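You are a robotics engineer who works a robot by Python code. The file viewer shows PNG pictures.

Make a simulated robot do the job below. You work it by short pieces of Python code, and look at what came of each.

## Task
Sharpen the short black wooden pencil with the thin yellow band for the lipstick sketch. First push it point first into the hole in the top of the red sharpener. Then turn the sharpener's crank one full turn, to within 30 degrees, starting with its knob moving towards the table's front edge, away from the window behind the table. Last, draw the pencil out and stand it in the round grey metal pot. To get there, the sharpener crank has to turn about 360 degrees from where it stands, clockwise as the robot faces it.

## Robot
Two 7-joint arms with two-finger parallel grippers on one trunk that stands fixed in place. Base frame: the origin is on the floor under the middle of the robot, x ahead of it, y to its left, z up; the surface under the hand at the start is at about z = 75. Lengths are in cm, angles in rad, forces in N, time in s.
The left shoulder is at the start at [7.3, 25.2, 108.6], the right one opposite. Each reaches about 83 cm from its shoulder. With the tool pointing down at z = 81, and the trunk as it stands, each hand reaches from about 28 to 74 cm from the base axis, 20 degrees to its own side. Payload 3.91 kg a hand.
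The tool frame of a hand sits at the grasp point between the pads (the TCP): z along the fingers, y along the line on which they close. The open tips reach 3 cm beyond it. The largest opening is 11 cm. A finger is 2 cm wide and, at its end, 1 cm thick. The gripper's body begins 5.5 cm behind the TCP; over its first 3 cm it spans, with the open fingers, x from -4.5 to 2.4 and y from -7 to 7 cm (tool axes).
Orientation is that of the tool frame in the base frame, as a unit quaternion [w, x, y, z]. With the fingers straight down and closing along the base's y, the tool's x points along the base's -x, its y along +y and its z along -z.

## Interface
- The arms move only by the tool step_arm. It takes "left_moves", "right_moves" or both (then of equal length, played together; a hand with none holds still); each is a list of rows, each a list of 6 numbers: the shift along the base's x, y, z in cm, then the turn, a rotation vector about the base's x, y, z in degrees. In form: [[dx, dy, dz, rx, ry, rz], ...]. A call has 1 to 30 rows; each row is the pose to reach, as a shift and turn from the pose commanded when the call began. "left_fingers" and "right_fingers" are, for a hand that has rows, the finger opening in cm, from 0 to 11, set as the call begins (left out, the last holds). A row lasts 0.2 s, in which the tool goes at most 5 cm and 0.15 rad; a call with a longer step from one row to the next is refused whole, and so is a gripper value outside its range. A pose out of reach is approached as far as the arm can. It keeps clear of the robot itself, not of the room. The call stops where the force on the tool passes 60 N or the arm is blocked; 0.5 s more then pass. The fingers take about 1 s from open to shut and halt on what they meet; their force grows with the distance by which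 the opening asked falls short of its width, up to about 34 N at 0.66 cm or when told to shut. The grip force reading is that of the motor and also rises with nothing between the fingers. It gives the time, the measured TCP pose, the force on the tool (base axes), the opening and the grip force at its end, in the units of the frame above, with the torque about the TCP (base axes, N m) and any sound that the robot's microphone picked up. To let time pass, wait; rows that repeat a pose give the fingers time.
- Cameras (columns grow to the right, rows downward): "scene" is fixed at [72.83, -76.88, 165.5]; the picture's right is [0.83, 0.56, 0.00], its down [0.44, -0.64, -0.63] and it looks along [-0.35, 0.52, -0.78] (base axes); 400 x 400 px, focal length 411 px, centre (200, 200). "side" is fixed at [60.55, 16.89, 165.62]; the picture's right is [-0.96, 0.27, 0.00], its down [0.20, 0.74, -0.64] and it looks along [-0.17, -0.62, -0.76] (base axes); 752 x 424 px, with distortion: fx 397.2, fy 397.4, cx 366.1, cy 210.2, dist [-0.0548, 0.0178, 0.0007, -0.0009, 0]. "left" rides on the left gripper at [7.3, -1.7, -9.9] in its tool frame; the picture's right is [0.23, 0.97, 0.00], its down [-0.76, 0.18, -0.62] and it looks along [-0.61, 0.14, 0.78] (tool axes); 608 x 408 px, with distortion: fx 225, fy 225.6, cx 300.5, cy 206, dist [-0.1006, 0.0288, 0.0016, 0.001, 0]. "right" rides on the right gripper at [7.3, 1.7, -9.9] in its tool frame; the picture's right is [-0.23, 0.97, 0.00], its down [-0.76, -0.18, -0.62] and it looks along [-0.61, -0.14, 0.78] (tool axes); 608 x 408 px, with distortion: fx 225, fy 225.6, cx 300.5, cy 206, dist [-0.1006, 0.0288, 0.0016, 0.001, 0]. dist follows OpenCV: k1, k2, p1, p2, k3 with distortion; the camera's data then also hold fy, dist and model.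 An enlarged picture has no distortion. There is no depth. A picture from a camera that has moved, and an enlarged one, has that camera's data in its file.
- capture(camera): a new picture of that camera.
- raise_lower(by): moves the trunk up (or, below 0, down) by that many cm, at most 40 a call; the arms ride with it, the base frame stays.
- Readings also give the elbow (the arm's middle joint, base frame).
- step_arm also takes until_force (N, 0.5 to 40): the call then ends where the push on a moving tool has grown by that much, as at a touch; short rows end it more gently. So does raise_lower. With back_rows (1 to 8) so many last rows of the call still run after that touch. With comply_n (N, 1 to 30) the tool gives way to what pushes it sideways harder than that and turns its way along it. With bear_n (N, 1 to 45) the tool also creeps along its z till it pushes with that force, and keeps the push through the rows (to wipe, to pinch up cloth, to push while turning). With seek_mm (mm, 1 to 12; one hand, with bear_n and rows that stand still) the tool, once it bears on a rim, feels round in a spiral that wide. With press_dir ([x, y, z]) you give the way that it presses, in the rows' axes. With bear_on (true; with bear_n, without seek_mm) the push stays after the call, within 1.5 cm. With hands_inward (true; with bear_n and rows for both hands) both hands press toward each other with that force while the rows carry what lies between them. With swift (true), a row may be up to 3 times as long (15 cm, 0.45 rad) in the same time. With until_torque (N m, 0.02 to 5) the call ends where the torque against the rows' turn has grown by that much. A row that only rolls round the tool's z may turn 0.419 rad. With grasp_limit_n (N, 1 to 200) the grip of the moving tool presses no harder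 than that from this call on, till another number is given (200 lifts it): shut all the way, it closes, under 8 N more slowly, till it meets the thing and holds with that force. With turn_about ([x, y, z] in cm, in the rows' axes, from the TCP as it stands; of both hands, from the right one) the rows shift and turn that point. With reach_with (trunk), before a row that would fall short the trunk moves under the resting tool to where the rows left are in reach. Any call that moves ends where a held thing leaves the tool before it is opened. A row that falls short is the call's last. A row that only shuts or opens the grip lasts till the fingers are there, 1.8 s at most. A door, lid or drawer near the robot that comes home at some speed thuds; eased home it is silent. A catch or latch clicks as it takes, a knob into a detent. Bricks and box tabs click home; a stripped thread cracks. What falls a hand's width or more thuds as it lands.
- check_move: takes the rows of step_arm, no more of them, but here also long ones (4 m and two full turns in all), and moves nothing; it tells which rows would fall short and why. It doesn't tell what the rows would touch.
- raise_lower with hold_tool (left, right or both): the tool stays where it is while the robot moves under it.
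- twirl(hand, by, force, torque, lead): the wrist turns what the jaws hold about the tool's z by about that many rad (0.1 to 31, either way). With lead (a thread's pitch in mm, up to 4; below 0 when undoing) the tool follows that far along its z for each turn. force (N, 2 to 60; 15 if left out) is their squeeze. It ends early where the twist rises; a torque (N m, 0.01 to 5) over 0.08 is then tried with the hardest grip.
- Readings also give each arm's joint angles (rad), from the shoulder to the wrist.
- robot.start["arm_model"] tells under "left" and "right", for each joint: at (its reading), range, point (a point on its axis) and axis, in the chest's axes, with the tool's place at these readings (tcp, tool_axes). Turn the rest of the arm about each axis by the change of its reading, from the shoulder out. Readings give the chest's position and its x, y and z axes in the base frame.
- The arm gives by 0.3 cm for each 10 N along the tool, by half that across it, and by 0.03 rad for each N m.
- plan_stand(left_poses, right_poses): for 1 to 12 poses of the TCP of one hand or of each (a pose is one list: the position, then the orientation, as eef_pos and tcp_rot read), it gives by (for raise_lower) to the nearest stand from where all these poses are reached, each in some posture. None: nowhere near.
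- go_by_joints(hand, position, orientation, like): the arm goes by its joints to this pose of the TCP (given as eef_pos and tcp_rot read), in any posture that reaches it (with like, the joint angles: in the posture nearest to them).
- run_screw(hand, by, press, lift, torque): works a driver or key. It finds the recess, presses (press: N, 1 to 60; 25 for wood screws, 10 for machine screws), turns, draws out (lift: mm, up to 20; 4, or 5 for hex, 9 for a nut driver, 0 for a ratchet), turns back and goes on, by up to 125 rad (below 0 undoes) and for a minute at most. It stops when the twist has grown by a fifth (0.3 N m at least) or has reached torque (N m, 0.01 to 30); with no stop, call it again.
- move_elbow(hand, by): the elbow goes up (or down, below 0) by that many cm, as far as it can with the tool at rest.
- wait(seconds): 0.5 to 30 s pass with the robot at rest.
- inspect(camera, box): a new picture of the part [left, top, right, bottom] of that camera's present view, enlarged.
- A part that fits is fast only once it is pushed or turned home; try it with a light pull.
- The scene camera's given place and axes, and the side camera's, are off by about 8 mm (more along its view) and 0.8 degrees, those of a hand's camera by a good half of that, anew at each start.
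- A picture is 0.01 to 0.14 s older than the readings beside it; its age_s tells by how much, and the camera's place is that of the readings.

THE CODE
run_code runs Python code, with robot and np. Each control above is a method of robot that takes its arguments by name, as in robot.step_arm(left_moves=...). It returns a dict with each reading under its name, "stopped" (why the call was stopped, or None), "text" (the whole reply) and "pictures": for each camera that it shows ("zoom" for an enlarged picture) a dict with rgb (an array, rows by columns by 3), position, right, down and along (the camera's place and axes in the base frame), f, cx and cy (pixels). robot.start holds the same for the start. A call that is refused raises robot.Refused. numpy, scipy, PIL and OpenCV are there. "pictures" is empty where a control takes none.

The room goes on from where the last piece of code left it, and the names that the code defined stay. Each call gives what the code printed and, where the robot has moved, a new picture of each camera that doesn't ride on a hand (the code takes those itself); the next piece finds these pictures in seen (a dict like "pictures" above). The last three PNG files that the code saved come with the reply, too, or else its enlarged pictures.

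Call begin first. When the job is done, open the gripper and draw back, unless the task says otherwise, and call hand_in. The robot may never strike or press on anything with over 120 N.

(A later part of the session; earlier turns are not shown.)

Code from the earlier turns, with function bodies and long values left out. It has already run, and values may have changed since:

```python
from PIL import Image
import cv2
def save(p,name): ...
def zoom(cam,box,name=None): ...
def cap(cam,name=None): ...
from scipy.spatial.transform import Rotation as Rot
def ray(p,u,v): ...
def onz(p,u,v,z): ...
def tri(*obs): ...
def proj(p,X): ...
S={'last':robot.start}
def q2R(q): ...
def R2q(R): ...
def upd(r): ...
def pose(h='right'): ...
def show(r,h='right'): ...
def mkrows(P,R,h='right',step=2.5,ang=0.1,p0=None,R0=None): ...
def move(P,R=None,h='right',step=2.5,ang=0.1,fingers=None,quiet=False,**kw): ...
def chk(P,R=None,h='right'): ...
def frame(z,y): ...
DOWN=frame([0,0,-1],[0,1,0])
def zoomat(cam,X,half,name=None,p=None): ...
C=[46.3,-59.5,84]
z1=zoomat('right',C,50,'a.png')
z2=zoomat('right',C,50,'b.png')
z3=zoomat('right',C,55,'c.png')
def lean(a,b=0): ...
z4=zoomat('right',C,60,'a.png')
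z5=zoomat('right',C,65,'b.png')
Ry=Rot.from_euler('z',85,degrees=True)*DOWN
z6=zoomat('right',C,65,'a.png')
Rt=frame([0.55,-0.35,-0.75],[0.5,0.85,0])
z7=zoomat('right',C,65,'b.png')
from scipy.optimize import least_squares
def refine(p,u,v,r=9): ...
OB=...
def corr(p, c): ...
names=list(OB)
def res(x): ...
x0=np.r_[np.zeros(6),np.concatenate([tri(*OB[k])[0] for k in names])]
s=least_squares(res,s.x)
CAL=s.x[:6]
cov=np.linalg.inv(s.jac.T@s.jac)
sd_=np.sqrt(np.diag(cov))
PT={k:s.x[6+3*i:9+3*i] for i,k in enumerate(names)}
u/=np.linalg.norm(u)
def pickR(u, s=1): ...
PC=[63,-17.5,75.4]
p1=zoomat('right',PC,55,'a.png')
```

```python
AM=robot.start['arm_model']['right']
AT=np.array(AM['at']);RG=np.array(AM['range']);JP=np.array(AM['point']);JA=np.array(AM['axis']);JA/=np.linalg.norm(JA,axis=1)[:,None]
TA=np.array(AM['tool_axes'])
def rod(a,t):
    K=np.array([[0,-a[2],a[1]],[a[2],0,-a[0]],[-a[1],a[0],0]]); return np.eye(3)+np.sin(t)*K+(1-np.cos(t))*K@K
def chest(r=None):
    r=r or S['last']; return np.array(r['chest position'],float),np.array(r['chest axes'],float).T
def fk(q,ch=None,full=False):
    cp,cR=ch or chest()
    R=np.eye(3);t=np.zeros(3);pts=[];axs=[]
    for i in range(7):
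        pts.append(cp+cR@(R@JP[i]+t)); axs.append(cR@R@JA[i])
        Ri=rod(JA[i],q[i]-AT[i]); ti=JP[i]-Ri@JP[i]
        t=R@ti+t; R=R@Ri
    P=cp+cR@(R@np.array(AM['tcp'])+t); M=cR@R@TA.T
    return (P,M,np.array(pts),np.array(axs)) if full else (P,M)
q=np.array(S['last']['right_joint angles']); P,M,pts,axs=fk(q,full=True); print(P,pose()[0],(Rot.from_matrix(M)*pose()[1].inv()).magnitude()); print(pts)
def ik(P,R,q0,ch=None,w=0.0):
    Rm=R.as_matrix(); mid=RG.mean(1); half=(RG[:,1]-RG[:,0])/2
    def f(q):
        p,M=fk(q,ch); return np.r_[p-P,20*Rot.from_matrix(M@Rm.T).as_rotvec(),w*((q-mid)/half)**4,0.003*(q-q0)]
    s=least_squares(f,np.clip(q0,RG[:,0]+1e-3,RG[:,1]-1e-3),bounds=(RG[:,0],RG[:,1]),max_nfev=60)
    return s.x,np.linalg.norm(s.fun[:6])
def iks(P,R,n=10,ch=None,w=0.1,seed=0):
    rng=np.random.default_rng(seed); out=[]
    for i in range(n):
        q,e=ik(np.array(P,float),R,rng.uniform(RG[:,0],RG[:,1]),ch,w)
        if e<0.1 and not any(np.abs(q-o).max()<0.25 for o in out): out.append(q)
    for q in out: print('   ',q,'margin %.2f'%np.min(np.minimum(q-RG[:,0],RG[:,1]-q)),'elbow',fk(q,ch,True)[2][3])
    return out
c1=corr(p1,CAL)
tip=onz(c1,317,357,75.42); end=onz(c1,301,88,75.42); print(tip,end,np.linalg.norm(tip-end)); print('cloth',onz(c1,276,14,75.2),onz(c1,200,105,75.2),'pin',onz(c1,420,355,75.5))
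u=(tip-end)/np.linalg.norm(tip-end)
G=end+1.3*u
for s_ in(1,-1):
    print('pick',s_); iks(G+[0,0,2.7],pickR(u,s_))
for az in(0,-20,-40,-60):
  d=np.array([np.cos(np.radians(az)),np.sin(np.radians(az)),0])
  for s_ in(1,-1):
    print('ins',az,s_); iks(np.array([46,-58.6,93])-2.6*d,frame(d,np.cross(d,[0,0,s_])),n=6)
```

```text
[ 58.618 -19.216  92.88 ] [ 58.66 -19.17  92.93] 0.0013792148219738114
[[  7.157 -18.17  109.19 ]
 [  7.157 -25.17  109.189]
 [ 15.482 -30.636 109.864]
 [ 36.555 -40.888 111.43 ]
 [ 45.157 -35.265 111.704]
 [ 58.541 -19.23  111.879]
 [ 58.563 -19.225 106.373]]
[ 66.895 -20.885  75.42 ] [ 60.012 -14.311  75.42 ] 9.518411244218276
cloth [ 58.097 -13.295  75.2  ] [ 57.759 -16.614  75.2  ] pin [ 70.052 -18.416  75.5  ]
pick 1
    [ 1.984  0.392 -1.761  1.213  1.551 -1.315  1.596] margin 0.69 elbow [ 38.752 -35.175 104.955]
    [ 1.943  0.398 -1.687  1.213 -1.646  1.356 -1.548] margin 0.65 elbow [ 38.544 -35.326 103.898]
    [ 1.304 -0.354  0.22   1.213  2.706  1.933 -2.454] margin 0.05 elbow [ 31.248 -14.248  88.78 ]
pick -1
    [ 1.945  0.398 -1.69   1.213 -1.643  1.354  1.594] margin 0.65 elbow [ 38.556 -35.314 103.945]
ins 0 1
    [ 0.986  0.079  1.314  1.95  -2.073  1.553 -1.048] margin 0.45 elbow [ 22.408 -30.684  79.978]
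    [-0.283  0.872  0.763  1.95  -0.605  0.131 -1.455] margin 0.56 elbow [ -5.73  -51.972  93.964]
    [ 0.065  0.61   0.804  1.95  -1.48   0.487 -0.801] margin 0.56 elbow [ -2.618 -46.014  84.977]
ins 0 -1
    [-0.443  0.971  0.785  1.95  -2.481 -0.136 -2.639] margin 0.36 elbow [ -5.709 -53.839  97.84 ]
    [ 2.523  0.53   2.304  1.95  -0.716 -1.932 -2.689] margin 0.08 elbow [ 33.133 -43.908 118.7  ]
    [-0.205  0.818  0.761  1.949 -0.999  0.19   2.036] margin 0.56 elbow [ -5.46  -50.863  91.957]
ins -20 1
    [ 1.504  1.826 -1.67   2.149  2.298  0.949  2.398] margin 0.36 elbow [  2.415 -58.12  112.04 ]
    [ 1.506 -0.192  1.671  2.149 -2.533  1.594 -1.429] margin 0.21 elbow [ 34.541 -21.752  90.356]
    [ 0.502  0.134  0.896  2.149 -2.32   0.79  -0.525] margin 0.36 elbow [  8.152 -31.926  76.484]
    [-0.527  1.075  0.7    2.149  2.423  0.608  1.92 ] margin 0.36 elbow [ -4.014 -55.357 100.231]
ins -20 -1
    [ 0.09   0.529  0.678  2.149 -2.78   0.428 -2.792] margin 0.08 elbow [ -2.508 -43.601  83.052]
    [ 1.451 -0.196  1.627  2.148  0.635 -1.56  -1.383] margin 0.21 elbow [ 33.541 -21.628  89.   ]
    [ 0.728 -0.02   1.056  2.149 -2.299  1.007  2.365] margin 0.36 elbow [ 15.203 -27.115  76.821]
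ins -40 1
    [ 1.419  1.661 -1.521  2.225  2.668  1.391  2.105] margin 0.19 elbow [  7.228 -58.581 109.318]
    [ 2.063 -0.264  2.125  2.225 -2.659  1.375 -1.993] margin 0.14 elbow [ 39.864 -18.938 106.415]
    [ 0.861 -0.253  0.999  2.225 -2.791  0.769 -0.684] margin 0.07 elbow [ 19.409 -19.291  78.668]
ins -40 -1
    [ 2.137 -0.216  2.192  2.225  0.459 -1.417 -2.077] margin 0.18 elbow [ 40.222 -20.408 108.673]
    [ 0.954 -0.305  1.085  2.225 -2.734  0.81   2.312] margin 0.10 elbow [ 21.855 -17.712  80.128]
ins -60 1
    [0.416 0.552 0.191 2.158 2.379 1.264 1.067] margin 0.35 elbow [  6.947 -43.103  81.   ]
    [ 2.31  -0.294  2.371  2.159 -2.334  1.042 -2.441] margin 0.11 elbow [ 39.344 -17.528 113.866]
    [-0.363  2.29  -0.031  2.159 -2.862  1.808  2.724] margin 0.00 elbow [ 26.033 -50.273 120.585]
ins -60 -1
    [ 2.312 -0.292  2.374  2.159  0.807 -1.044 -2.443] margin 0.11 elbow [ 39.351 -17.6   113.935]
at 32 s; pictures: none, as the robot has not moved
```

```python
def jq(): return np.array(S['last']['right_joint angles'],float)
def simj(q0,q1,n=9):
    for t in np.linspace(0,1,n):
        q=q0+(q1-q0)*t; P,M,pts,_=fk(q,full=True); print('  %.2f'%t,'tcp',P,'z',M[:,2],'x',M[:,0],'elb',pts[3],'wr',pts[5])
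move([50,-35,104],pickR(u),quiet=True)
move([38,-55,104],pickR(u))
qB=np.array([1.984,0.392,-1.761,1.213,1.551,-1.315,1.596])
PB=np.array([46,-42,102.]); qt,e=ik(PB,pickR(u),qB,w=0.02); print(qt,e)
simj(jq(),qt)
```

```text
t 37.0 stop None | pos [ 38.17 -54.99 104.15] q [0.    0.371 0.928 0.002] F [-0.2  0.1 -0.2] T [ 0.02  0.05 -0.01] w 10.98 gf 0.2
   joints [-0.468  1.578  1.435  1.773  1.67  -1.991  0.991] elbow [ 10.17 -58.42 110.18] chest [  5.71  -0.03 109.77]
   > right joints allow a turn about the tool's z of: [1.92, -4.014]
[ 2.437  1.262 -1.601  1.831  1.746 -1.821  1.352] 2.0126565768025223e-05
  0.00 tcp [ 38.242 -54.985 104.005] z [ 0.002  0.003 -1.   ] x [-0.725  0.689  0.001] elb [ 10.356 -58.484 110.143] wr [ 38.204 -55.04  123.006]
  0.12 tcp [ 37.736 -55.173 102.61 ] z [ 0.005  0.043 -0.999] x [-0.682  0.731  0.028] elb [  9.531 -58.574 109.106] wr [ 37.642 -55.988 121.594]
  0.25 tcp [ 37.972 -54.434 100.858] z [ 0.008  0.096 -0.995] x [-0.656  0.752  0.068] elb [  9.54  -58.556 107.623] wr [ 37.825 -56.268 119.77 ]
  0.38 tcp [ 39.034 -52.686  99.248] z [ 0.007  0.149 -0.989] x [-0.651  0.751  0.108] elb [ 10.532 -58.399 106.191] wr [ 38.891 -55.521 118.036]
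  0.50 tcp [ 40.714 -50.119  98.239] z [ 0.002  0.185 -0.983] x [-0.666  0.734  0.137] elb [ 12.402 -58.092 105.334] wr [ 40.668 -53.641 116.911]
  0.62 tcp [ 42.606 -47.164  98.081] z [-0.006  0.192 -0.981] x [-0.692  0.708  0.143] elb [ 14.8   -57.654 105.478] wr [ 42.719 -50.814 116.728]
  0.75 tcp [ 44.291 -44.417  98.767] z [-0.012  0.162 -0.987] x [-0.718  0.685  0.121] elb [ 17.205 -57.123 106.85 ] wr [ 44.524 -47.495 117.516]
  0.88 tcp [ 45.477 -42.516 100.133] z [-0.011  0.095 -0.995] x [-0.733  0.677  0.073] elb [ 19.024 -56.559 109.419] wr [ 45.679 -44.326 119.047]
  1.00 tcp [ 46. -42. 102.] z [ 0.  0. -1.] x [-0.723  0.691 -0.   ] elb [ 19.719 -56.023 112.895] wr [ 45.996 -42.002 121.001]
at 37 s; pictures: scene, side
```

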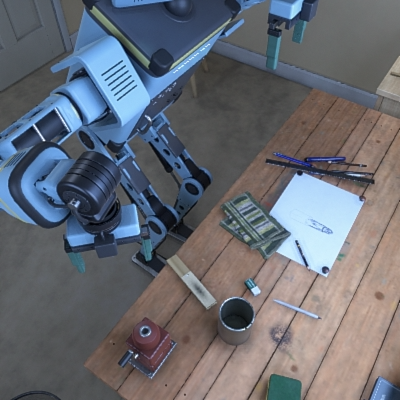

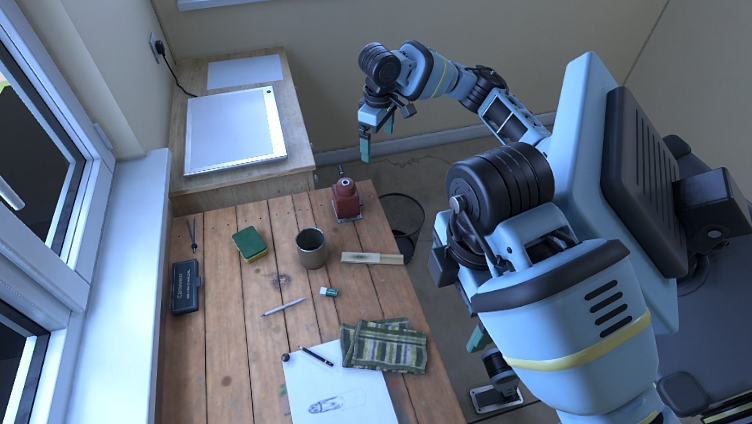

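```python
def gj(P,R,like):
    r=upd(robot.go_by_joints(hand='right',position=[float(x) for x in P],orientation=R2q(R),like=[float(x) for x in like])); show(r); return r
gj(PB,pickR(u),qt)
chk(G+[0,0,12],pickR(u))
```

```text
t 39.4 stop stopped (left hand): the arm was blocked (arm near the robot's body); the commanded pose is now the measured one | pos [ 37.46 -55.28 102.28] q [-0.009  0.405  0.914  0.022] F [-0.3  0.   0.4] T [ 0.01 -0.03 -0.01] w 10.98 gf 0.0
   joints [-0.464  1.539  1.415  1.778  1.695 -1.963  1.049] elbow [  9.26 -58.38 109.03] chest [  5.7    0.03 109.3 ]
   > stops so far: 1
   > stopped (left hand): the arm was blocked (arm near the robot's body); the commanded pose is now the measured one
right hand would fall short: row 10 (row 10: joint 2 at its end (1 is at the shoulder); short by 4.6 cm and 0.017 rad; another posture of the arm reaches the last pose; with reach_with the robot looks for a place from which the rows are in reach)
at 39 s; pictures: scene, side
```

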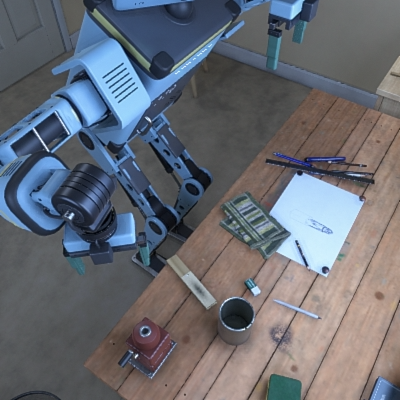

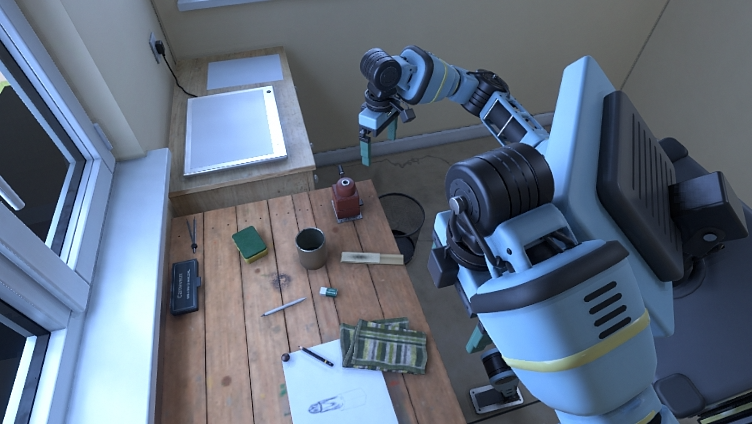

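```python
print(S['last']['text'])
r=upd(robot.wait(seconds=0.5)); print(r['text'])
cap('left','a.png')
```

```text
t: 39.4
left_eef_pos: [43.17, -2.62, 121.56]
left_tcp_rot: [0.0, -0.001, 1.0, 0.001]
left_force: [-0.9, -0.1, -0.8]
left_wrist_torque: [0.03, -0.01, -0.01]
left_grip_width: 10.99
left_grip_force: 0.1
left_joint angles: [2.648, 0.038, -1.262, 1.237, 2.019, -2.018, 1.391]
left_elbow: [35.97, 23.81, 125.89]
right_eef_pos: [37.46, -55.28, 102.28]
right_tcp_rot: [-0.009, 0.405, 0.914, 0.022]
right_force: [-0.3, 0.0, 0.4]
right_wrist_torque: [0.01, -0.03, -0.01]
right_grip_width: 10.98
right_grip_force: 0.0
right_joint angles: [-0.464, 1.539, 1.415, 1.778, 1.695, -1.963, 1.049]
right_elbow: [9.26, -58.38, 109.03]
trunk travel left (down, up): [-34.6, 16.9]
chest position: [5.7, 0.03, 109.3]
chest axes: [[0.8573, 0.0, -0.5148], [0.0, 1.0, 0.0], [0.5148, 0.0, 0.8573]]
stops so far: 1
stopped (left hand): the arm was blocked (arm near the robot's body); the commanded pose is now the measured one
t: 39.9
left_eef_pos: [43.17, -2.62, 121.55]
left_tcp_rot: [0.0, -0.001, 1.0, 0.001]
left_force: [-0.1, 0.3, -0.1]
left_mean force: [0.06, -0.5, -0.2]
left_wrist_torque: [-0.01, 0.01, 0.01]
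left_grip_width: 10.99
left_grip_force: 0.1
left_joint angles: [2.648, 0.038, -1.262, 1.237, 2.019, -2.018, 1.391]
left_elbow: [35.97, 23.81, 125.89]
right_eef_pos: [37.45, -55.28, 102.28]
right_tcp_rot: [-0.01, 0.405, 0.914, 0.023]
right_force: [-1.1, 0.1, 1.2]
right_mean force: [0.34, 0.23, 0.09]
right_wrist_torque: [-0.01, 0.02, -0.02]
right_grip_width: 10.98
right_grip_force: 0.0
right_joint angles: [-0.464, 1.539, 1.415, 1.778, 1.695, -1.963, 1.047]
right_elbow: [9.26, -58.38, 109.03]
trunk travel left (down, up): [-34.6, 16.9]
chest position: [5.69, 0.03, 109.3]
chest axes: [[0.8574, 0.0, -0.5147], [0.0, 1.0, 0.0], [0.5147, 0.0, 0.8574]]
stops so far: 1
at 40 s; pictures: scene, side, a.png
```

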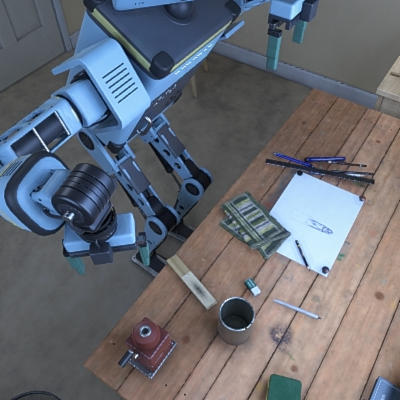

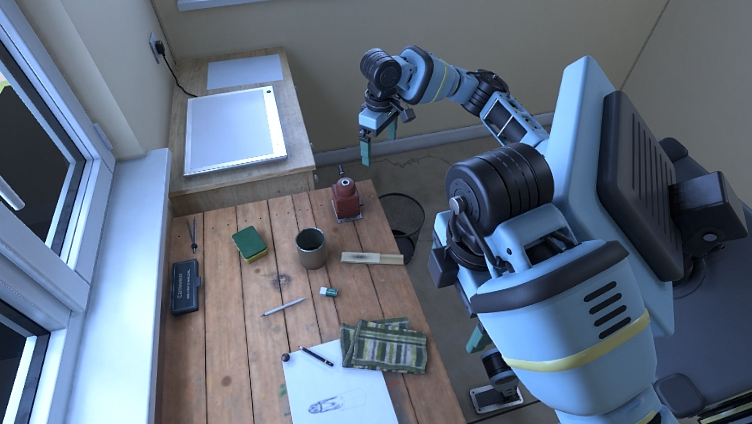

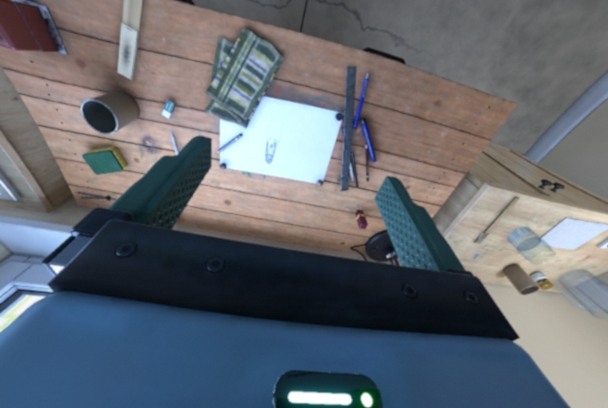

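```python
chk([42,18,108],DOWN,h='left')
r=move([42,18,108],DOWN,h='left',step=2.0)
cap('left','a.png')
```

```text
every row is in reach
t 43.0 stop None | pos [ 41.97  18.03 108.17] q [0.    0.    1.    0.001] F [0.1 0.2 0. ] T [-0.01 -0.01 -0.02] w 10.99 gf 0.0
   joints [ 2.498  0.752 -1.424  1.979  2.002 -1.82   1.306] elbow [ 31.69  45.75 118.45] chest [  5.57   0.03 109.14]
   > left joints allow a turn about the tool's z of: [4.363, -1.745]
   > stops so far: 1
at 43 s; pictures: scene, side, a.png
```

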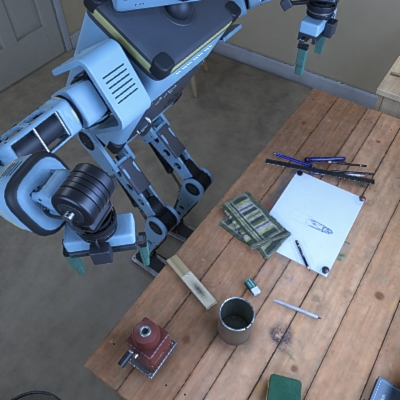

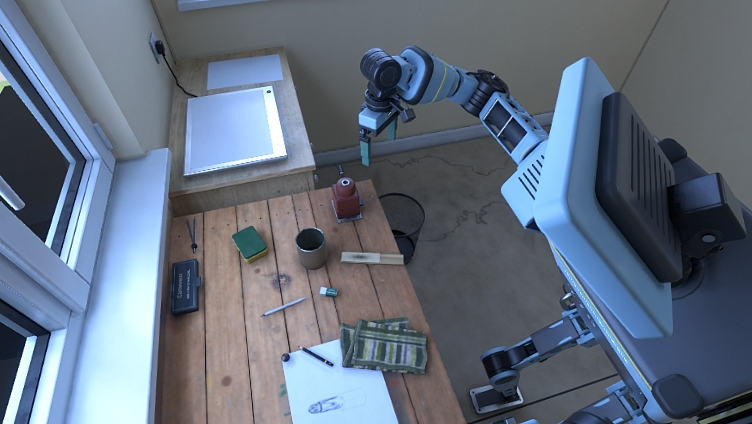

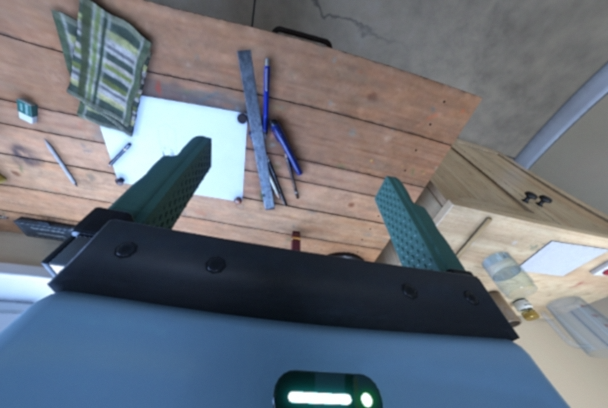

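```python
move([39,-55,104],pickR(u))
qt,e=ik(PB,pickR(u),qB,w=0.02); print(qt,e)
r=gj(PB,pickR(u),qt)
chk(G+[0,0,12],pickR(u))
```

```text
t 43.6 stop None | pos [ 39.   -54.86 103.87] q [-0.001  0.374  0.928  0.001] F [-0.7  0.4 -0.5] T [-0.01 -0.03  0.03] w 10.98 gf 0.1
   joints [-0.445  1.613  1.421  1.735  1.676 -1.995  0.995] elbow [ 11.21 -58.26 109.84] chest [  5.56   0.03 109.14]
   > right joints allow a turn about the tool's z of: [1.92, -3.84]
   > stops so far: 1
[ 2.458  1.253 -1.599  1.816  1.752 -1.834  1.348] 2.110567682599284e-05
t 50.4 stop None | pos [ 45.91 -42.06 102.05] q [0.001 0.373 0.928 0.   ] F [-0.3 -0.3 -1. ] T [ 0.02 -0.02  0.02] w 10.98 gf 0.1
   joints [ 2.358  1.257 -1.491  1.822  1.73  -1.857  1.354] elbow [ 19.91 -55.94 111.95] chest [  5.65  -0.02 109.37]
   > stops so far: 1
every row is in reach
at 50 s; pictures: scene, side
```

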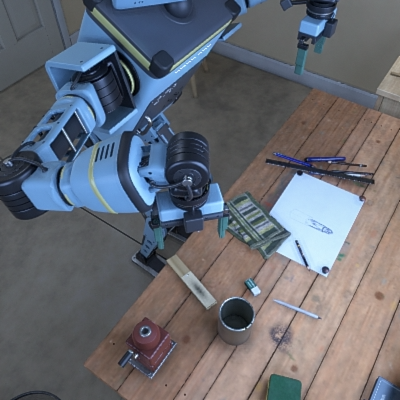

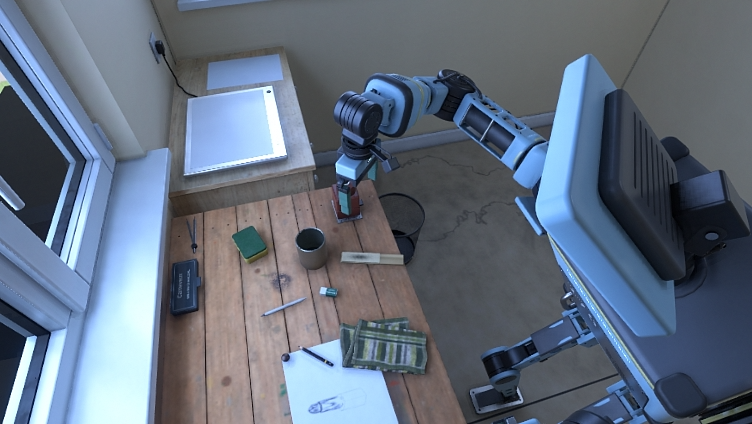

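```python
Rp=pickR(u)
move([56,-25,96],Rp,quiet=True,fingers=3.0)
move(G+[0,0,9],Rp)
p2=zoomat('right',PC,70,'a.png')
v=cap('right','b.png')
```

```text
t 54.5 stop None | pos [ 61.08 -14.82  84.91] q [-0.002  0.368  0.93  -0.001] F [-0.8 -0.8  0. ] T [ 0.03 -0.03 -0.03] w 2.98 gf 0.1
   joints [ 2.072  0.424 -1.639  1.283  1.564 -1.482  1.616] elbow [ 38.74 -36.15 106.57] chest [  5.68   0.01 109.38]
   > right joints allow a turn about the tool's z of: [1.396, -4.538]
   > stops so far: 1
at 55 s; pictures: scene, side, a.png, b.png
```

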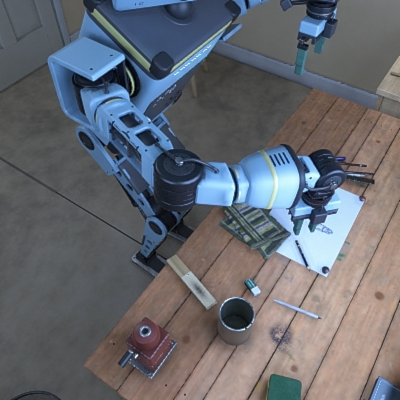

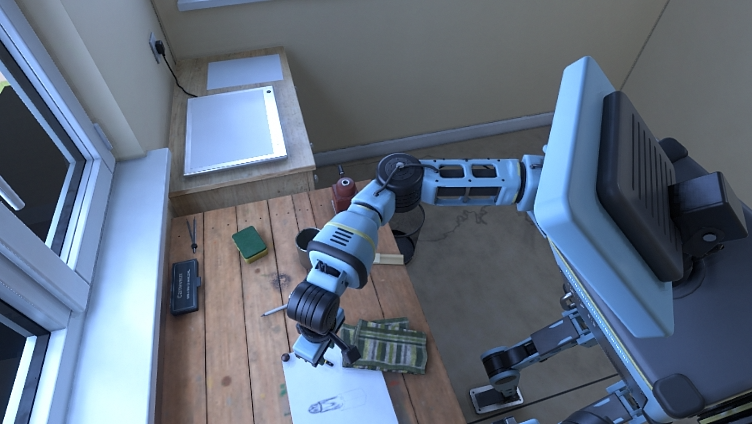

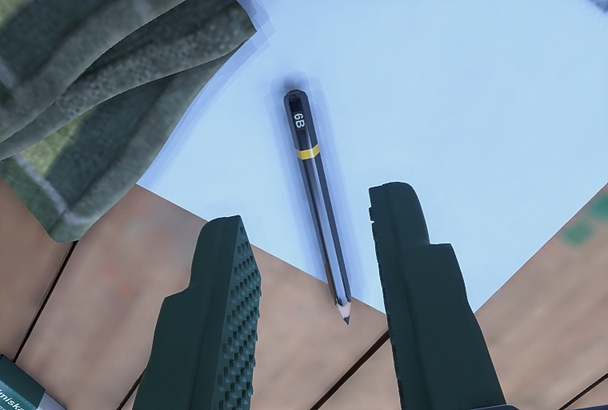

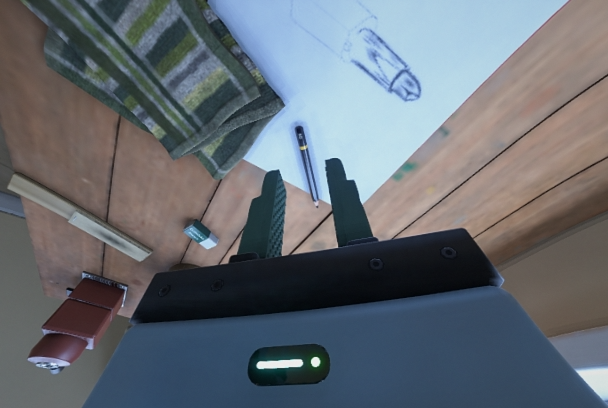

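```python
c2=corr(p2,CAL)
print('tip',tri((c1,317,357),(c2,348,325)),onz(c2,348,325,75.42))
print('end',tri((c1,301,88),(c2,294,93)),onz(c2,294,93,75.42))
print('band',tri((c1,305,154),(c2,308,153)))
print('paper corner',tri((c1,125,184),(c2,136,184)))
def intool(p,P,R):
    q=dict(p); Ri=R.inv(); q['position']=Ri.apply(np.array(p['position'])-P)
    for k in('right','down','along'): q[k]=Ri.apply(np.array(p[k],float))
    return q
t2=intool(c2,*p2['pose'])
print(t2['position'])
print('finger tips at z=3', onz(t2,241,217,3),onz(t2,370,187,3), onz(t2,261,283,3))
im=p2['rgb'].copy()
for sy in(-1.49,1.49):
    pts_=[proj(t2,X) for X in([1,sy,0],[1,sy,3],[-1,sy,3],[-1,sy,0])]
    cv2.polylines(im,[np.int32(np.round(pts_))],False,(255,0,0),1)
Image.fromarray(im).save('a.png')
```

```text
tip (array([ 67.069, -20.959,  75.152]), [0.04, 0.04]) [ 66.973 -20.794  75.42 ]
end (array([ 60.107, -14.33 ,  75.032]), [0.01, 0.01]) [ 60.044 -14.216  75.42 ]
band (array([ 61.552, -15.705,  75.145]), [0.03, 0.03])
paper corner (array([ 57.256, -20.167,  74.791]), [0.03, 0.03])
[  7.739   1.54  -10.079]
finger tips at z=3 [ 0.767 -1.553  3.   ] [0.848 1.545 3.   ] [-1.195 -1.602  3.   ]
at 55 s; pictures: a.png
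```

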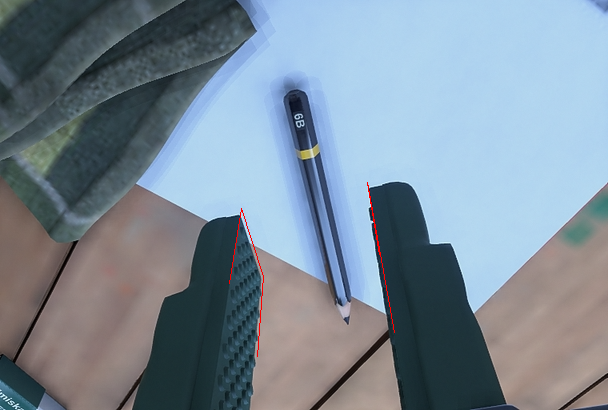

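```python
tip=np.array([67.03,-20.89,75.3]); end=np.array([60.08,-14.28,75.3]); u=(tip-end)/np.linalg.norm(tip-end); Rp=pickR(u)
G=end+1.4*u; print(G,np.linalg.norm(tip-end))
def fine(P,R,n=3,tol=0.06,**kw):
    for i in range(n):
        p,R0=pose()
        if np.linalg.norm(p-P)<tol and (R*R0.inv()).magnitude()<0.006: break
        r=move(P,R,step=1.0,quiet=True,**kw)
        if r['stopped']: break
    show(S['last'])
move([G[0],G[1],80],Rp,step=1.2,fingers=2.4)
fine([G[0],G[1],79.2],Rp)
r=move([G[0],G[1],77.3],Rp,step=0.15,until_force=3)
p3=zoomat('right',PC,70,'a.png')
```

```text
[ 61.094 -15.245  75.3  ] 9.591381548035718
t 55.9 stop None | pos [ 60.99 -15.35  79.79] q [0.001 0.373 0.928 0.003] F [ 0.6 -0.4  0. ] T [ 0.   -0.01  0.01] w 2.37 gf 0.1
   joints [ 1.988  0.428 -1.653  1.267  1.503 -1.403  1.614] elbow [ 38.71 -36.48 103.78] chest [  5.71   0.02 109.38]
   > right joints allow a turn about the tool's z of: [1.396, -4.538]
   > stops so far: 1
t 57.7 stop None | pos [ 61.14 -15.31  79.26] q [-0.003  0.37   0.929  0.001] F [-0.5 -0.8  0.5] T [0. 0. 0.] w 2.37 gf 0.1
   joints [ 1.974  0.414 -1.651  1.241  1.501 -1.401  1.597] elbow [ 38.82 -35.93 103.43] chest [  5.71   0.01 109.38]
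   > right joints allow a turn about the tool's z of: [1.396, -4.538]
   > stops so far: 1
t 60.2 stop stopped in row 10 (right hand): the force on the tool changed by as much as was asked; the commanded pose now lies on the row's line, as far along as the tool got | pos [ 61.19 -15.18  78.33] q [-0.002  0.37   0.929  0.   ] F [0.3 0.6 0. ] T [-0.01  0.    0.02] w 2.37 gf 0.1
   joints [ 1.979  0.405 -1.681  1.229  1.513 -1.375  1.595] elbow [ 38.69 -35.37 103.28] chest [  5.63  -0.03 109.09]
   > right joints allow a turn about the tool's z of: [1.396, -4.538]
   > stops so far: 1
   > stopped in row 10 (right hand): the force on the tool changed by as much as was asked; the commanded pose now lies on the row's line, as far along as the tool got
at 60 s; pictures: scene, side, a.png
```

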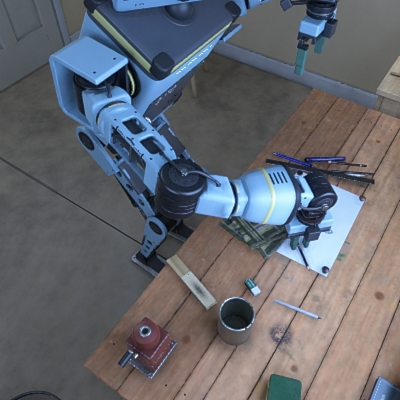

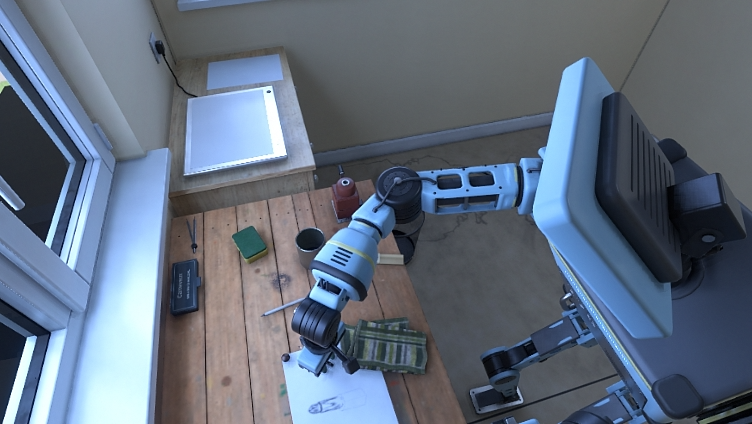

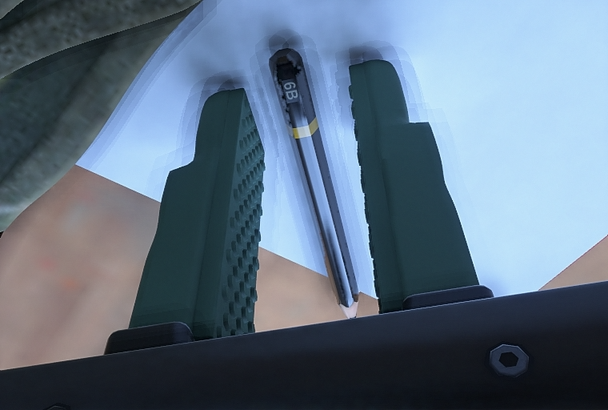

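```python
def rel(d,rv=(0,0,0),n=1,hold=0,quiet=False,**kw):
    rows=[[float(x) for x in np.r_[np.array(d,float)*(i/n),np.array(rv,float)*(i/n)]] for i in range(1,n+1)]
    rows+=[rows[-1]]*hold
    r=upd(robot.step_arm(right_moves=rows,**kw))
    if not quiet: brief(r)
    return r
def brief(r):
    print('t',r['t'],'pos',np.array(r['right_eef_pos']),'q',np.array(r['right_tcp_rot']),'F',np.array(r.get('right_mean force',r['right_force'])),'T',np.array(r['right_wrist_torque']),'w',r['right_grip_width'],'gf',r['right_grip_force'],'|',r['stopped'] or '')
    for ln in r['text'].splitlines():
        if not any(ln.startswith(k) for k in('t:','left_','right_','trunk travel','chest ','right joints allow','stops so far','stopped')): print('   >',ln)
for i in range(6):
    r=rel([0,0,-0.1],hold=3)
    if r['right_mean force'][2]>2: break
```

```text
t 61.1 pos [ 61.2  -15.19  78.33] q [-0.002  0.37   0.929  0.   ] F [ 0.22 -0.21  0.48] T [ 0.   -0.01 -0.03] w 2.37 gf 0.1 | 
t 62.0 pos [ 61.22 -15.18  78.32] q [ 0.001  0.37   0.929 -0.001] F [-0.55 -0.17  3.72] T [-0.03  0.04  0.01] w 2.37 gf 0.1 |
at 62 s; pictures: scene, side
```

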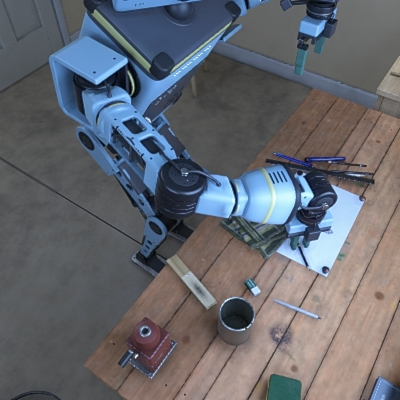

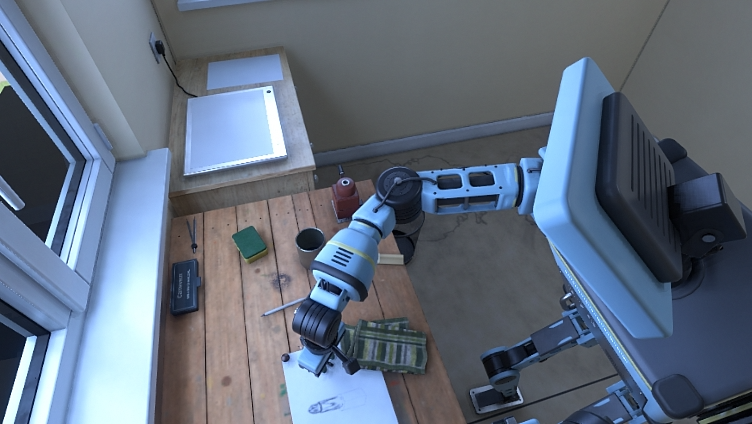

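```python
r=rel([0,0,0.2],hold=3)
r=rel([0,0,0],hold=7,right_fingers=0,grasp_limit_n=25)
p4=zoomat('right',PC,70,'a.png')
```

```text
t 62.9 pos [ 60.99 -15.06  78.42] q [ 0.001  0.37   0.929 -0.001] F [ 0.29 -0.15  0.38] T [ 0.03  0.02 -0.04] w 2.37 gf 0.1 | 
t 65.3 pos [ 60.99 -15.06  78.43] q [ 0.001  0.37   0.929 -0.001] F [ 0.41 -0.02  0.09] T [ 0.01 -0.02 -0.01] w 0.67 gf 27.7 |
at 65 s; pictures: scene, side, a.png
```

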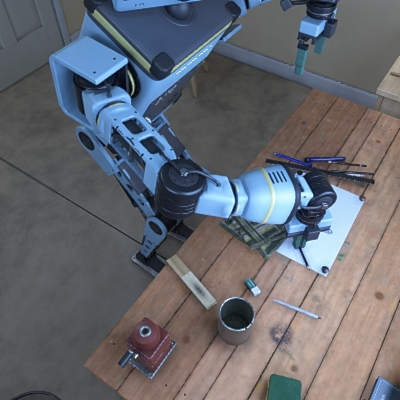

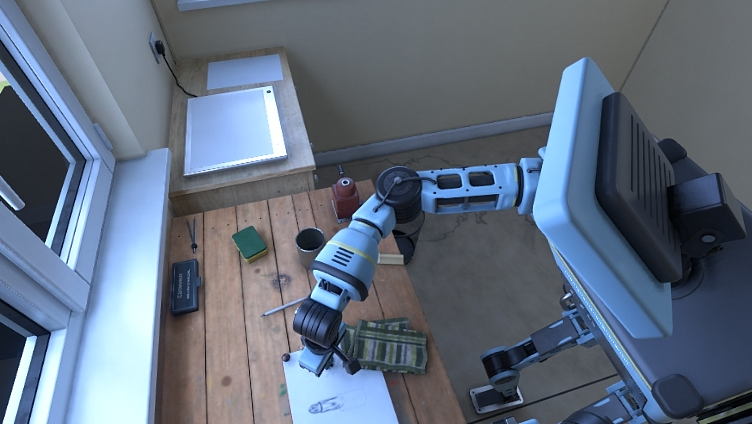

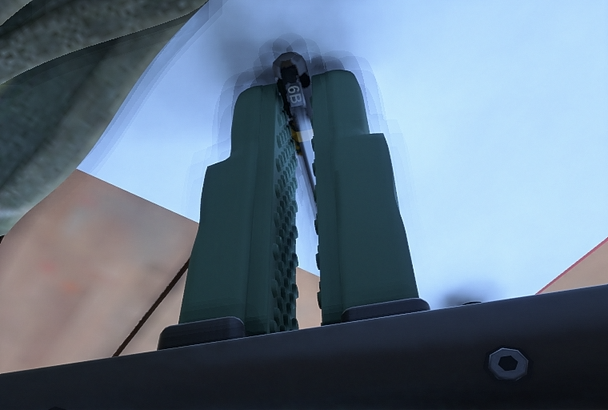

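```python
Pg,Rg=pose(); tipT=Rg.inv().apply(np.array([tip[0],tip[1],75.72])-Pg); print('tip in tool',tipT)
rel([0,0,3],n=6)
rel([-2,-2,10],n=6)
p5=zoomat('right',pose()[0]+[0,0,-2.6],70,'a.png')
HOLE=PT['hole'].copy()
def insR(az):
    d=np.array([np.cos(np.radians(az)),np.sin(np.radians(az)),0]); return frame(d,np.cross(d,[0,0,1.]))
for az in(0,-15,-30):
    R=insR(az); print(az,R.as_matrix()[:,0])
    for dz in(6,-4):
        print(' dz',dz); iks(HOLE+[0,0,dz]-R.apply(tipT),R,n=10,w=0.3)
```

```text
tip in tool [-8.387 -0.078  2.732]
t 67.0 pos [ 61.14 -15.28  81.19] q [ 0.001  0.37   0.929 -0.001] F [ 0.4  0.5 -0.2] T [0.02 0.02 0.  ] w 0.67 gf 27.6 | 
t 68.7 pos [ 59.18 -17.26  91.01] q [ 0.001  0.37   0.929 -0.001] F [-0.7  0.3 -0.2] T [0.04 0.03 0.01] w 0.67 gf 28.0 | 
0 [0. 0. 1.]
 dz 6
    [ 0.66   0.407  1.04   2.061 -1.911  1.204 -0.581] margin 0.45 elbow [ 12.291 -40.795  78.907]
    [-0.135  0.839  0.98   2.061 -1.614  0.398 -0.369] margin 0.45 elbow [ -4.132 -51.653  91.137]
    [-0.619  1.006  1.14   2.06   2.153 -0.044  2.334] margin 0.45 elbow [ -6.373 -54.803 100.751]
 dz -4
    [ 0.656  0.196  1.099  1.941 -1.852  1.2   -0.925] margin 0.57 elbow [ 12.317 -34.336  76.295]
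    [-0.091  0.725  0.761  1.94  -1.203  0.295 -0.981] margin 0.57 elbow [ -4.835 -48.859  87.821]
    [-0.584  1.046  0.807  1.941 -2.018 -0.258  0.097] margin 0.57 elbow [ -5.122 -55.114  99.83 ]
    [-0.084  0.72   0.762  1.94   1.926 -0.302  2.169] margin 0.57 elbow [ -4.772 -48.734  87.639]
-15 [-0.  0.  1.]
 dz 6
    [ 1.604  2.021 -1.486  2.228  2.418  0.642  2.344] margin 0.29 elbow [ -2.817 -56.49  114.033]
    [ 0.92   0.144  1.078  2.228 -2.344  1.327 -0.614] margin 0.28 elbow [ 20.647 -32.624  78.309]
    [-0.447  0.973  1.009  2.228  0.037 -0.414 -1.925] margin 0.29 elbow [ -5.69  -54.159  97.598]
    [-0.873  1.081  1.232  2.228  2.727  0.465  1.83 ] margin 0.14 elbow [ -5.503 -55.923 105.052]
    [ 0.52   0.398  0.915  2.228 -2.294  0.961 -0.247] margin 0.28 elbow [  8.479 -40.316  78.266]
 dz -4
    [ 1.576  1.845 -1.752  2.101  2.136  0.866  2.527] margin 0.41 elbow [  1.763 -58.059 110.763]
    [ 0.935 -0.075  1.25   2.101 -2.224  1.266 -1.002] margin 0.33 elbow [ 20.979 -25.592  77.552]
    [ 0.378  0.249  0.863  2.101 -2.146  0.692 -0.53 ] margin 0.41 elbow [  4.071 -35.628  76.474]
    [-0.485  1.015  0.702  2.101  2.291  0.438  2.014] margin 0.41 elbow [ -5.098 -54.514  97.868]
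    [-0.284  0.868  0.663  2.101 -0.55  -0.305 -1.555] margin 0.41 elbow [ -5.829 -51.824  92.716]
-30 [0. 0. 1.]
 dz 6
    [ 1.232  1.952 -1.165  2.331  2.745  1.074  2.166] margin 0.12 elbow [  2.02  -57.145 116.383]
    [ 0.888  0.044  0.935  2.331 -2.725  1.14  -0.452] margin 0.14 elbow [ 20.238 -29.096  77.473]
    [-0.255  1.013  0.81   2.331 -0.141 -0.862 -1.849] margin 0.18 elbow [ -2.489 -54.618  95.573]
    [-0.762  1.178  1.116  2.331  2.862  0.925  1.672] margin 0.00 elbow [ -2.187 -57.005 104.096]
    [ 1.384  1.932 -1.275  2.331 -0.384 -1.05  -1.042] margin 0.18 elbow [  1.176 -57.375 114.757]
 dz -4
    [ 1.409  1.746 -1.576  2.198  2.487  1.189  2.255] margin 0.32 elbow [  5.16  -58.519 109.899]
    [ 1.472 -0.317  1.632  2.198 -2.527  1.331 -1.422] margin 0.08 elbow [ 33.306 -17.706  88.406]
    [ 0.661 -0.067  0.934  2.198 -2.559  0.791 -0.58 ] margin 0.30 elbow [ 13.052 -25.414  75.135]
    [-0.386  1.107  0.536  2.198  2.506  0.89   1.804] margin 0.32 elbow [ -1.924 -55.683  97.913]
    [-0.191  0.925  0.495  2.198 -0.56  -0.763 -1.59 ] margin 0.32 elbow [ -3.342 -52.661  92.26 ]
    [ 1.04   1.757 -1.253  2.198 -0.645 -1.232 -0.826] margin 0.32 elbow [  6.57  -58.458 111.459]
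at 69 s; pictures: scene, side, a.png
```

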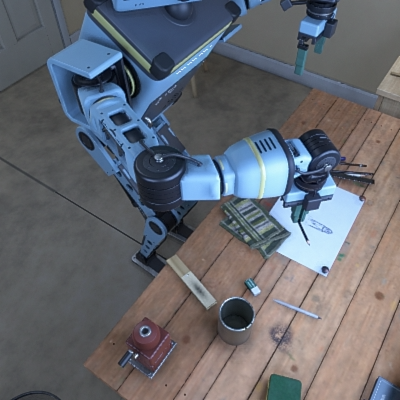

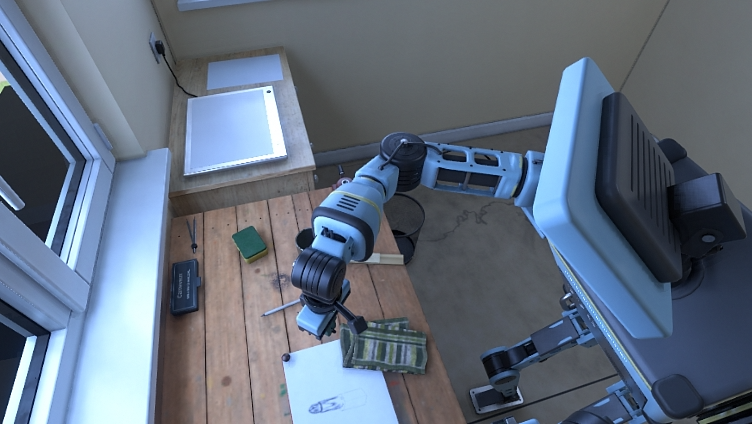

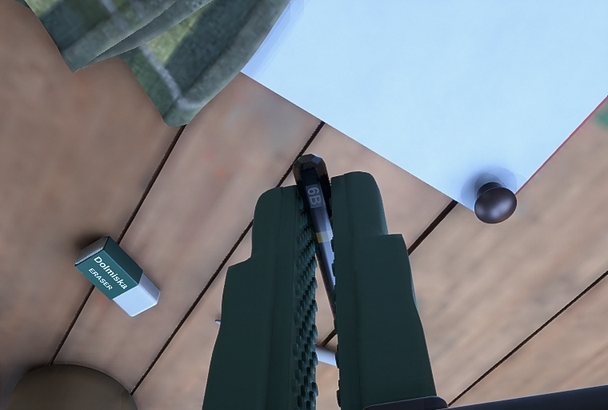

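```python
move([50,-40,104],Rp,step=2.0)
Ri=insR(-15)
PI=HOLE+[0,0,9]-Ri.apply(tipT); print(PI)
qi,e=ik(PI,Ri,np.array([1.604,2.021,-1.486,2.228,2.418,0.642,2.344]),w=0.05); print(qi,e)
simj(jq(),qi)
```

```text
t 72.0 stop None | pos [ 49.91 -39.79 104.16] q [ 0.001  0.37   0.929 -0.001] F [-0.8  0.3 -0.7] T [ 0.01 -0.01  0.03] w 0.67 gf 27.4
   joints [ 2.344  1.11  -1.447  1.677  1.716 -1.892  1.356] elbow [ 24.01 -53.76 113.21] chest [  5.67  -0.01 109.66]
   > right joints allow a turn about the tool's z of: [1.571, -4.363]
   > stops so far: 1
[ 43.317 -57.992 104.027]
[ 1.493  2.064 -1.349  2.244  2.473  0.626  2.362] 0.00015624892427231423
  0.00 tcp [ 49.951 -39.857 104.212] z [ 0.001 -0.001 -1.   ] x [-0.725  0.688 -0.001] elb [ 24.271 -53.695 113.099] wr [ 49.931 -39.838 123.213]
  0.12 tcp [ 50.705 -38.352 100.377] z [ 0.127  0.247 -0.961] x [-0.606  0.786  0.122] elb [ 21.157 -55.571 110.859] wr [ 48.281 -43.053 118.627]
  0.25 tcp [ 51.17  -37.398  98.343] z [ 0.277  0.445 -0.852] x [-0.449  0.844  0.295] elb [ 17.599 -57.015 109.331] wr [ 45.905 -45.853 114.524]
  0.38 tcp [ 51.496 -37.602  97.785] z [ 0.45   0.559 -0.697] x [-0.269  0.829  0.491] elb [ 13.769 -58.006 108.596] wr [ 42.941 -48.215 111.021]
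  0.50 tcp [ 51.605 -39.325  98.245] z [ 0.634  0.568 -0.524] x [-0.094  0.73   0.677] elb [  9.852 -58.53  108.696] wr [ 39.547 -50.119 108.201]
  0.62 tcp [ 51.209 -42.618  99.288] z [ 0.806  0.471 -0.359] x [0.043 0.558 0.829] elb [  6.04  -58.58  109.628] wr [ 35.89  -51.556 106.106]
  0.75 tcp [ 49.912 -47.218 100.624] z [ 0.935  0.279 -0.217] x [0.112 0.347 0.931] elb [  2.516 -58.154 111.349] wr [ 32.137 -52.523 104.74 ]
  0.88 tcp [ 47.349 -52.586 102.168] z [ 0.995  0.023 -0.1  ] x [0.096 0.145 0.985] elb [ -0.547 -57.258 113.772] wr [ 28.448 -53.024 104.07 ]
  1.00 tcp [ 43.317 -57.992 104.027] z [ 0.966 -0.259  0.   ] x [-0. -0.  1.] elb [ -3.002 -55.906 116.778] wr [ 24.965 -53.072 104.027]
at 72 s; pictures: scene, side
```

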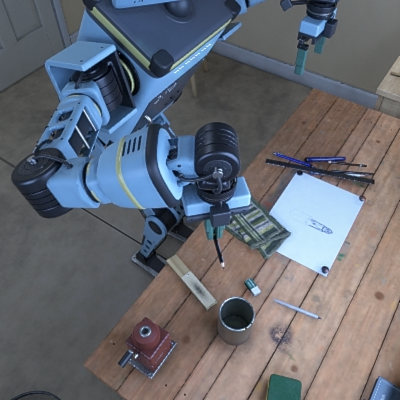

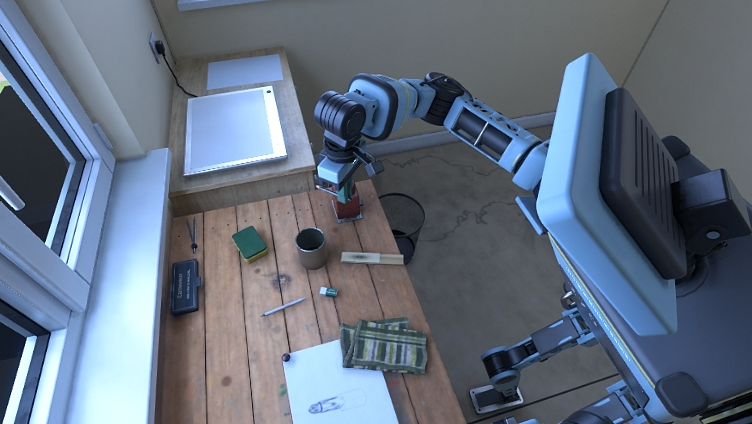

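```python
PI=HOLE+[0,0,11]-Ri.apply(tipT)
qi,e=ik(PI,Ri,qi,w=0.05); print(qi,e)
r=gj(PI,Ri,qi)
```

```text
[ 1.413  2.104 -1.244  2.252  2.513  0.611  2.387] 0.00017757068682757184
t 76.7 stop None | pos [ 43.32 -57.98 106.03] q [ 0.095  0.701 -0.093  0.701] F [ 0.5 -0.6 -0.7] T [ 0.01 -0.01 -0.01] w 0.67 gf 27.3
   joints [ 1.412  2.105 -1.236  2.253  2.529  0.611  2.375] elbow [ -3.25 -55.44 118.54] chest [  5.72   0.04 109.44]
   > stops so far: 1
at 77 s; pictures: scene, side
```

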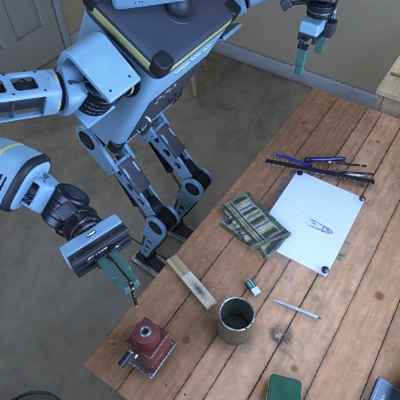

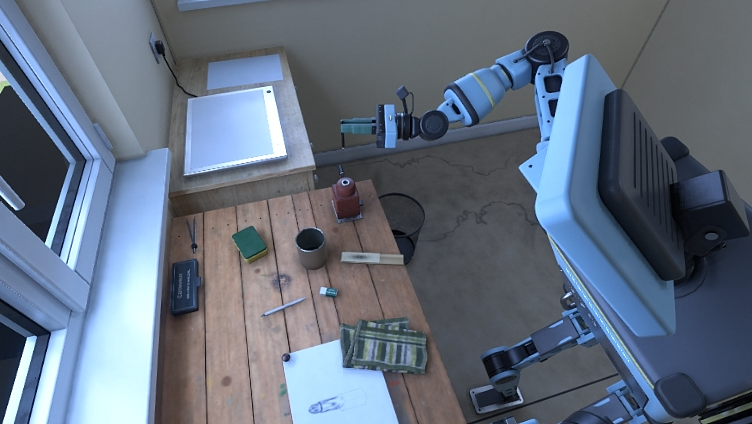

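```python
Pt=HOLE+[0,0,1.5]-Ri.apply(tipT)
move(Pt,Ri,step=1.2)
fine(Pt,Ri)
def both(n1='a.png',n2='b.png'):
    a=zoom('scene',[108,290,176,358],n1); b=zoom('side',[282,135,408,205],n2); return a,b
a,b=both()
cap('right','c.png')
```

```text
t 78.7 stop None | pos [ 43.36 -58.05  96.52] q [ 0.091  0.701 -0.09   0.701] F [ 0.4  0.1 -0.8] T [-0.01 -0.01  0.01] w 0.67 gf 27.1
   joints [ 1.419  1.943 -1.504  2.171  2.232  0.794  2.512] elbow [  0.39 -57.86 114.48] chest [  5.71   0.02 109.44]
   > right joints allow a turn about the tool's z of: [0.524, -6.283]
   > stops so far: 1
t 80.5 stop None | pos [ 43.3  -57.99  96.59] q [ 0.092  0.7   -0.094  0.701] F [-0.2  0.8  0.2] T [-0.02  0.01 -0.02] w 0.67 gf 27.3
   joints [ 1.419  1.944 -1.501  2.178  2.25   0.801  2.503] elbow [  0.18 -57.19 114.87] chest [  5.7    0.04 109.44]
   > right joints allow a turn about the tool's z of: [0.524, -6.283]
   > stops so far: 1
at 81 s; pictures: scene, side, a.png, b.png, c.png
```

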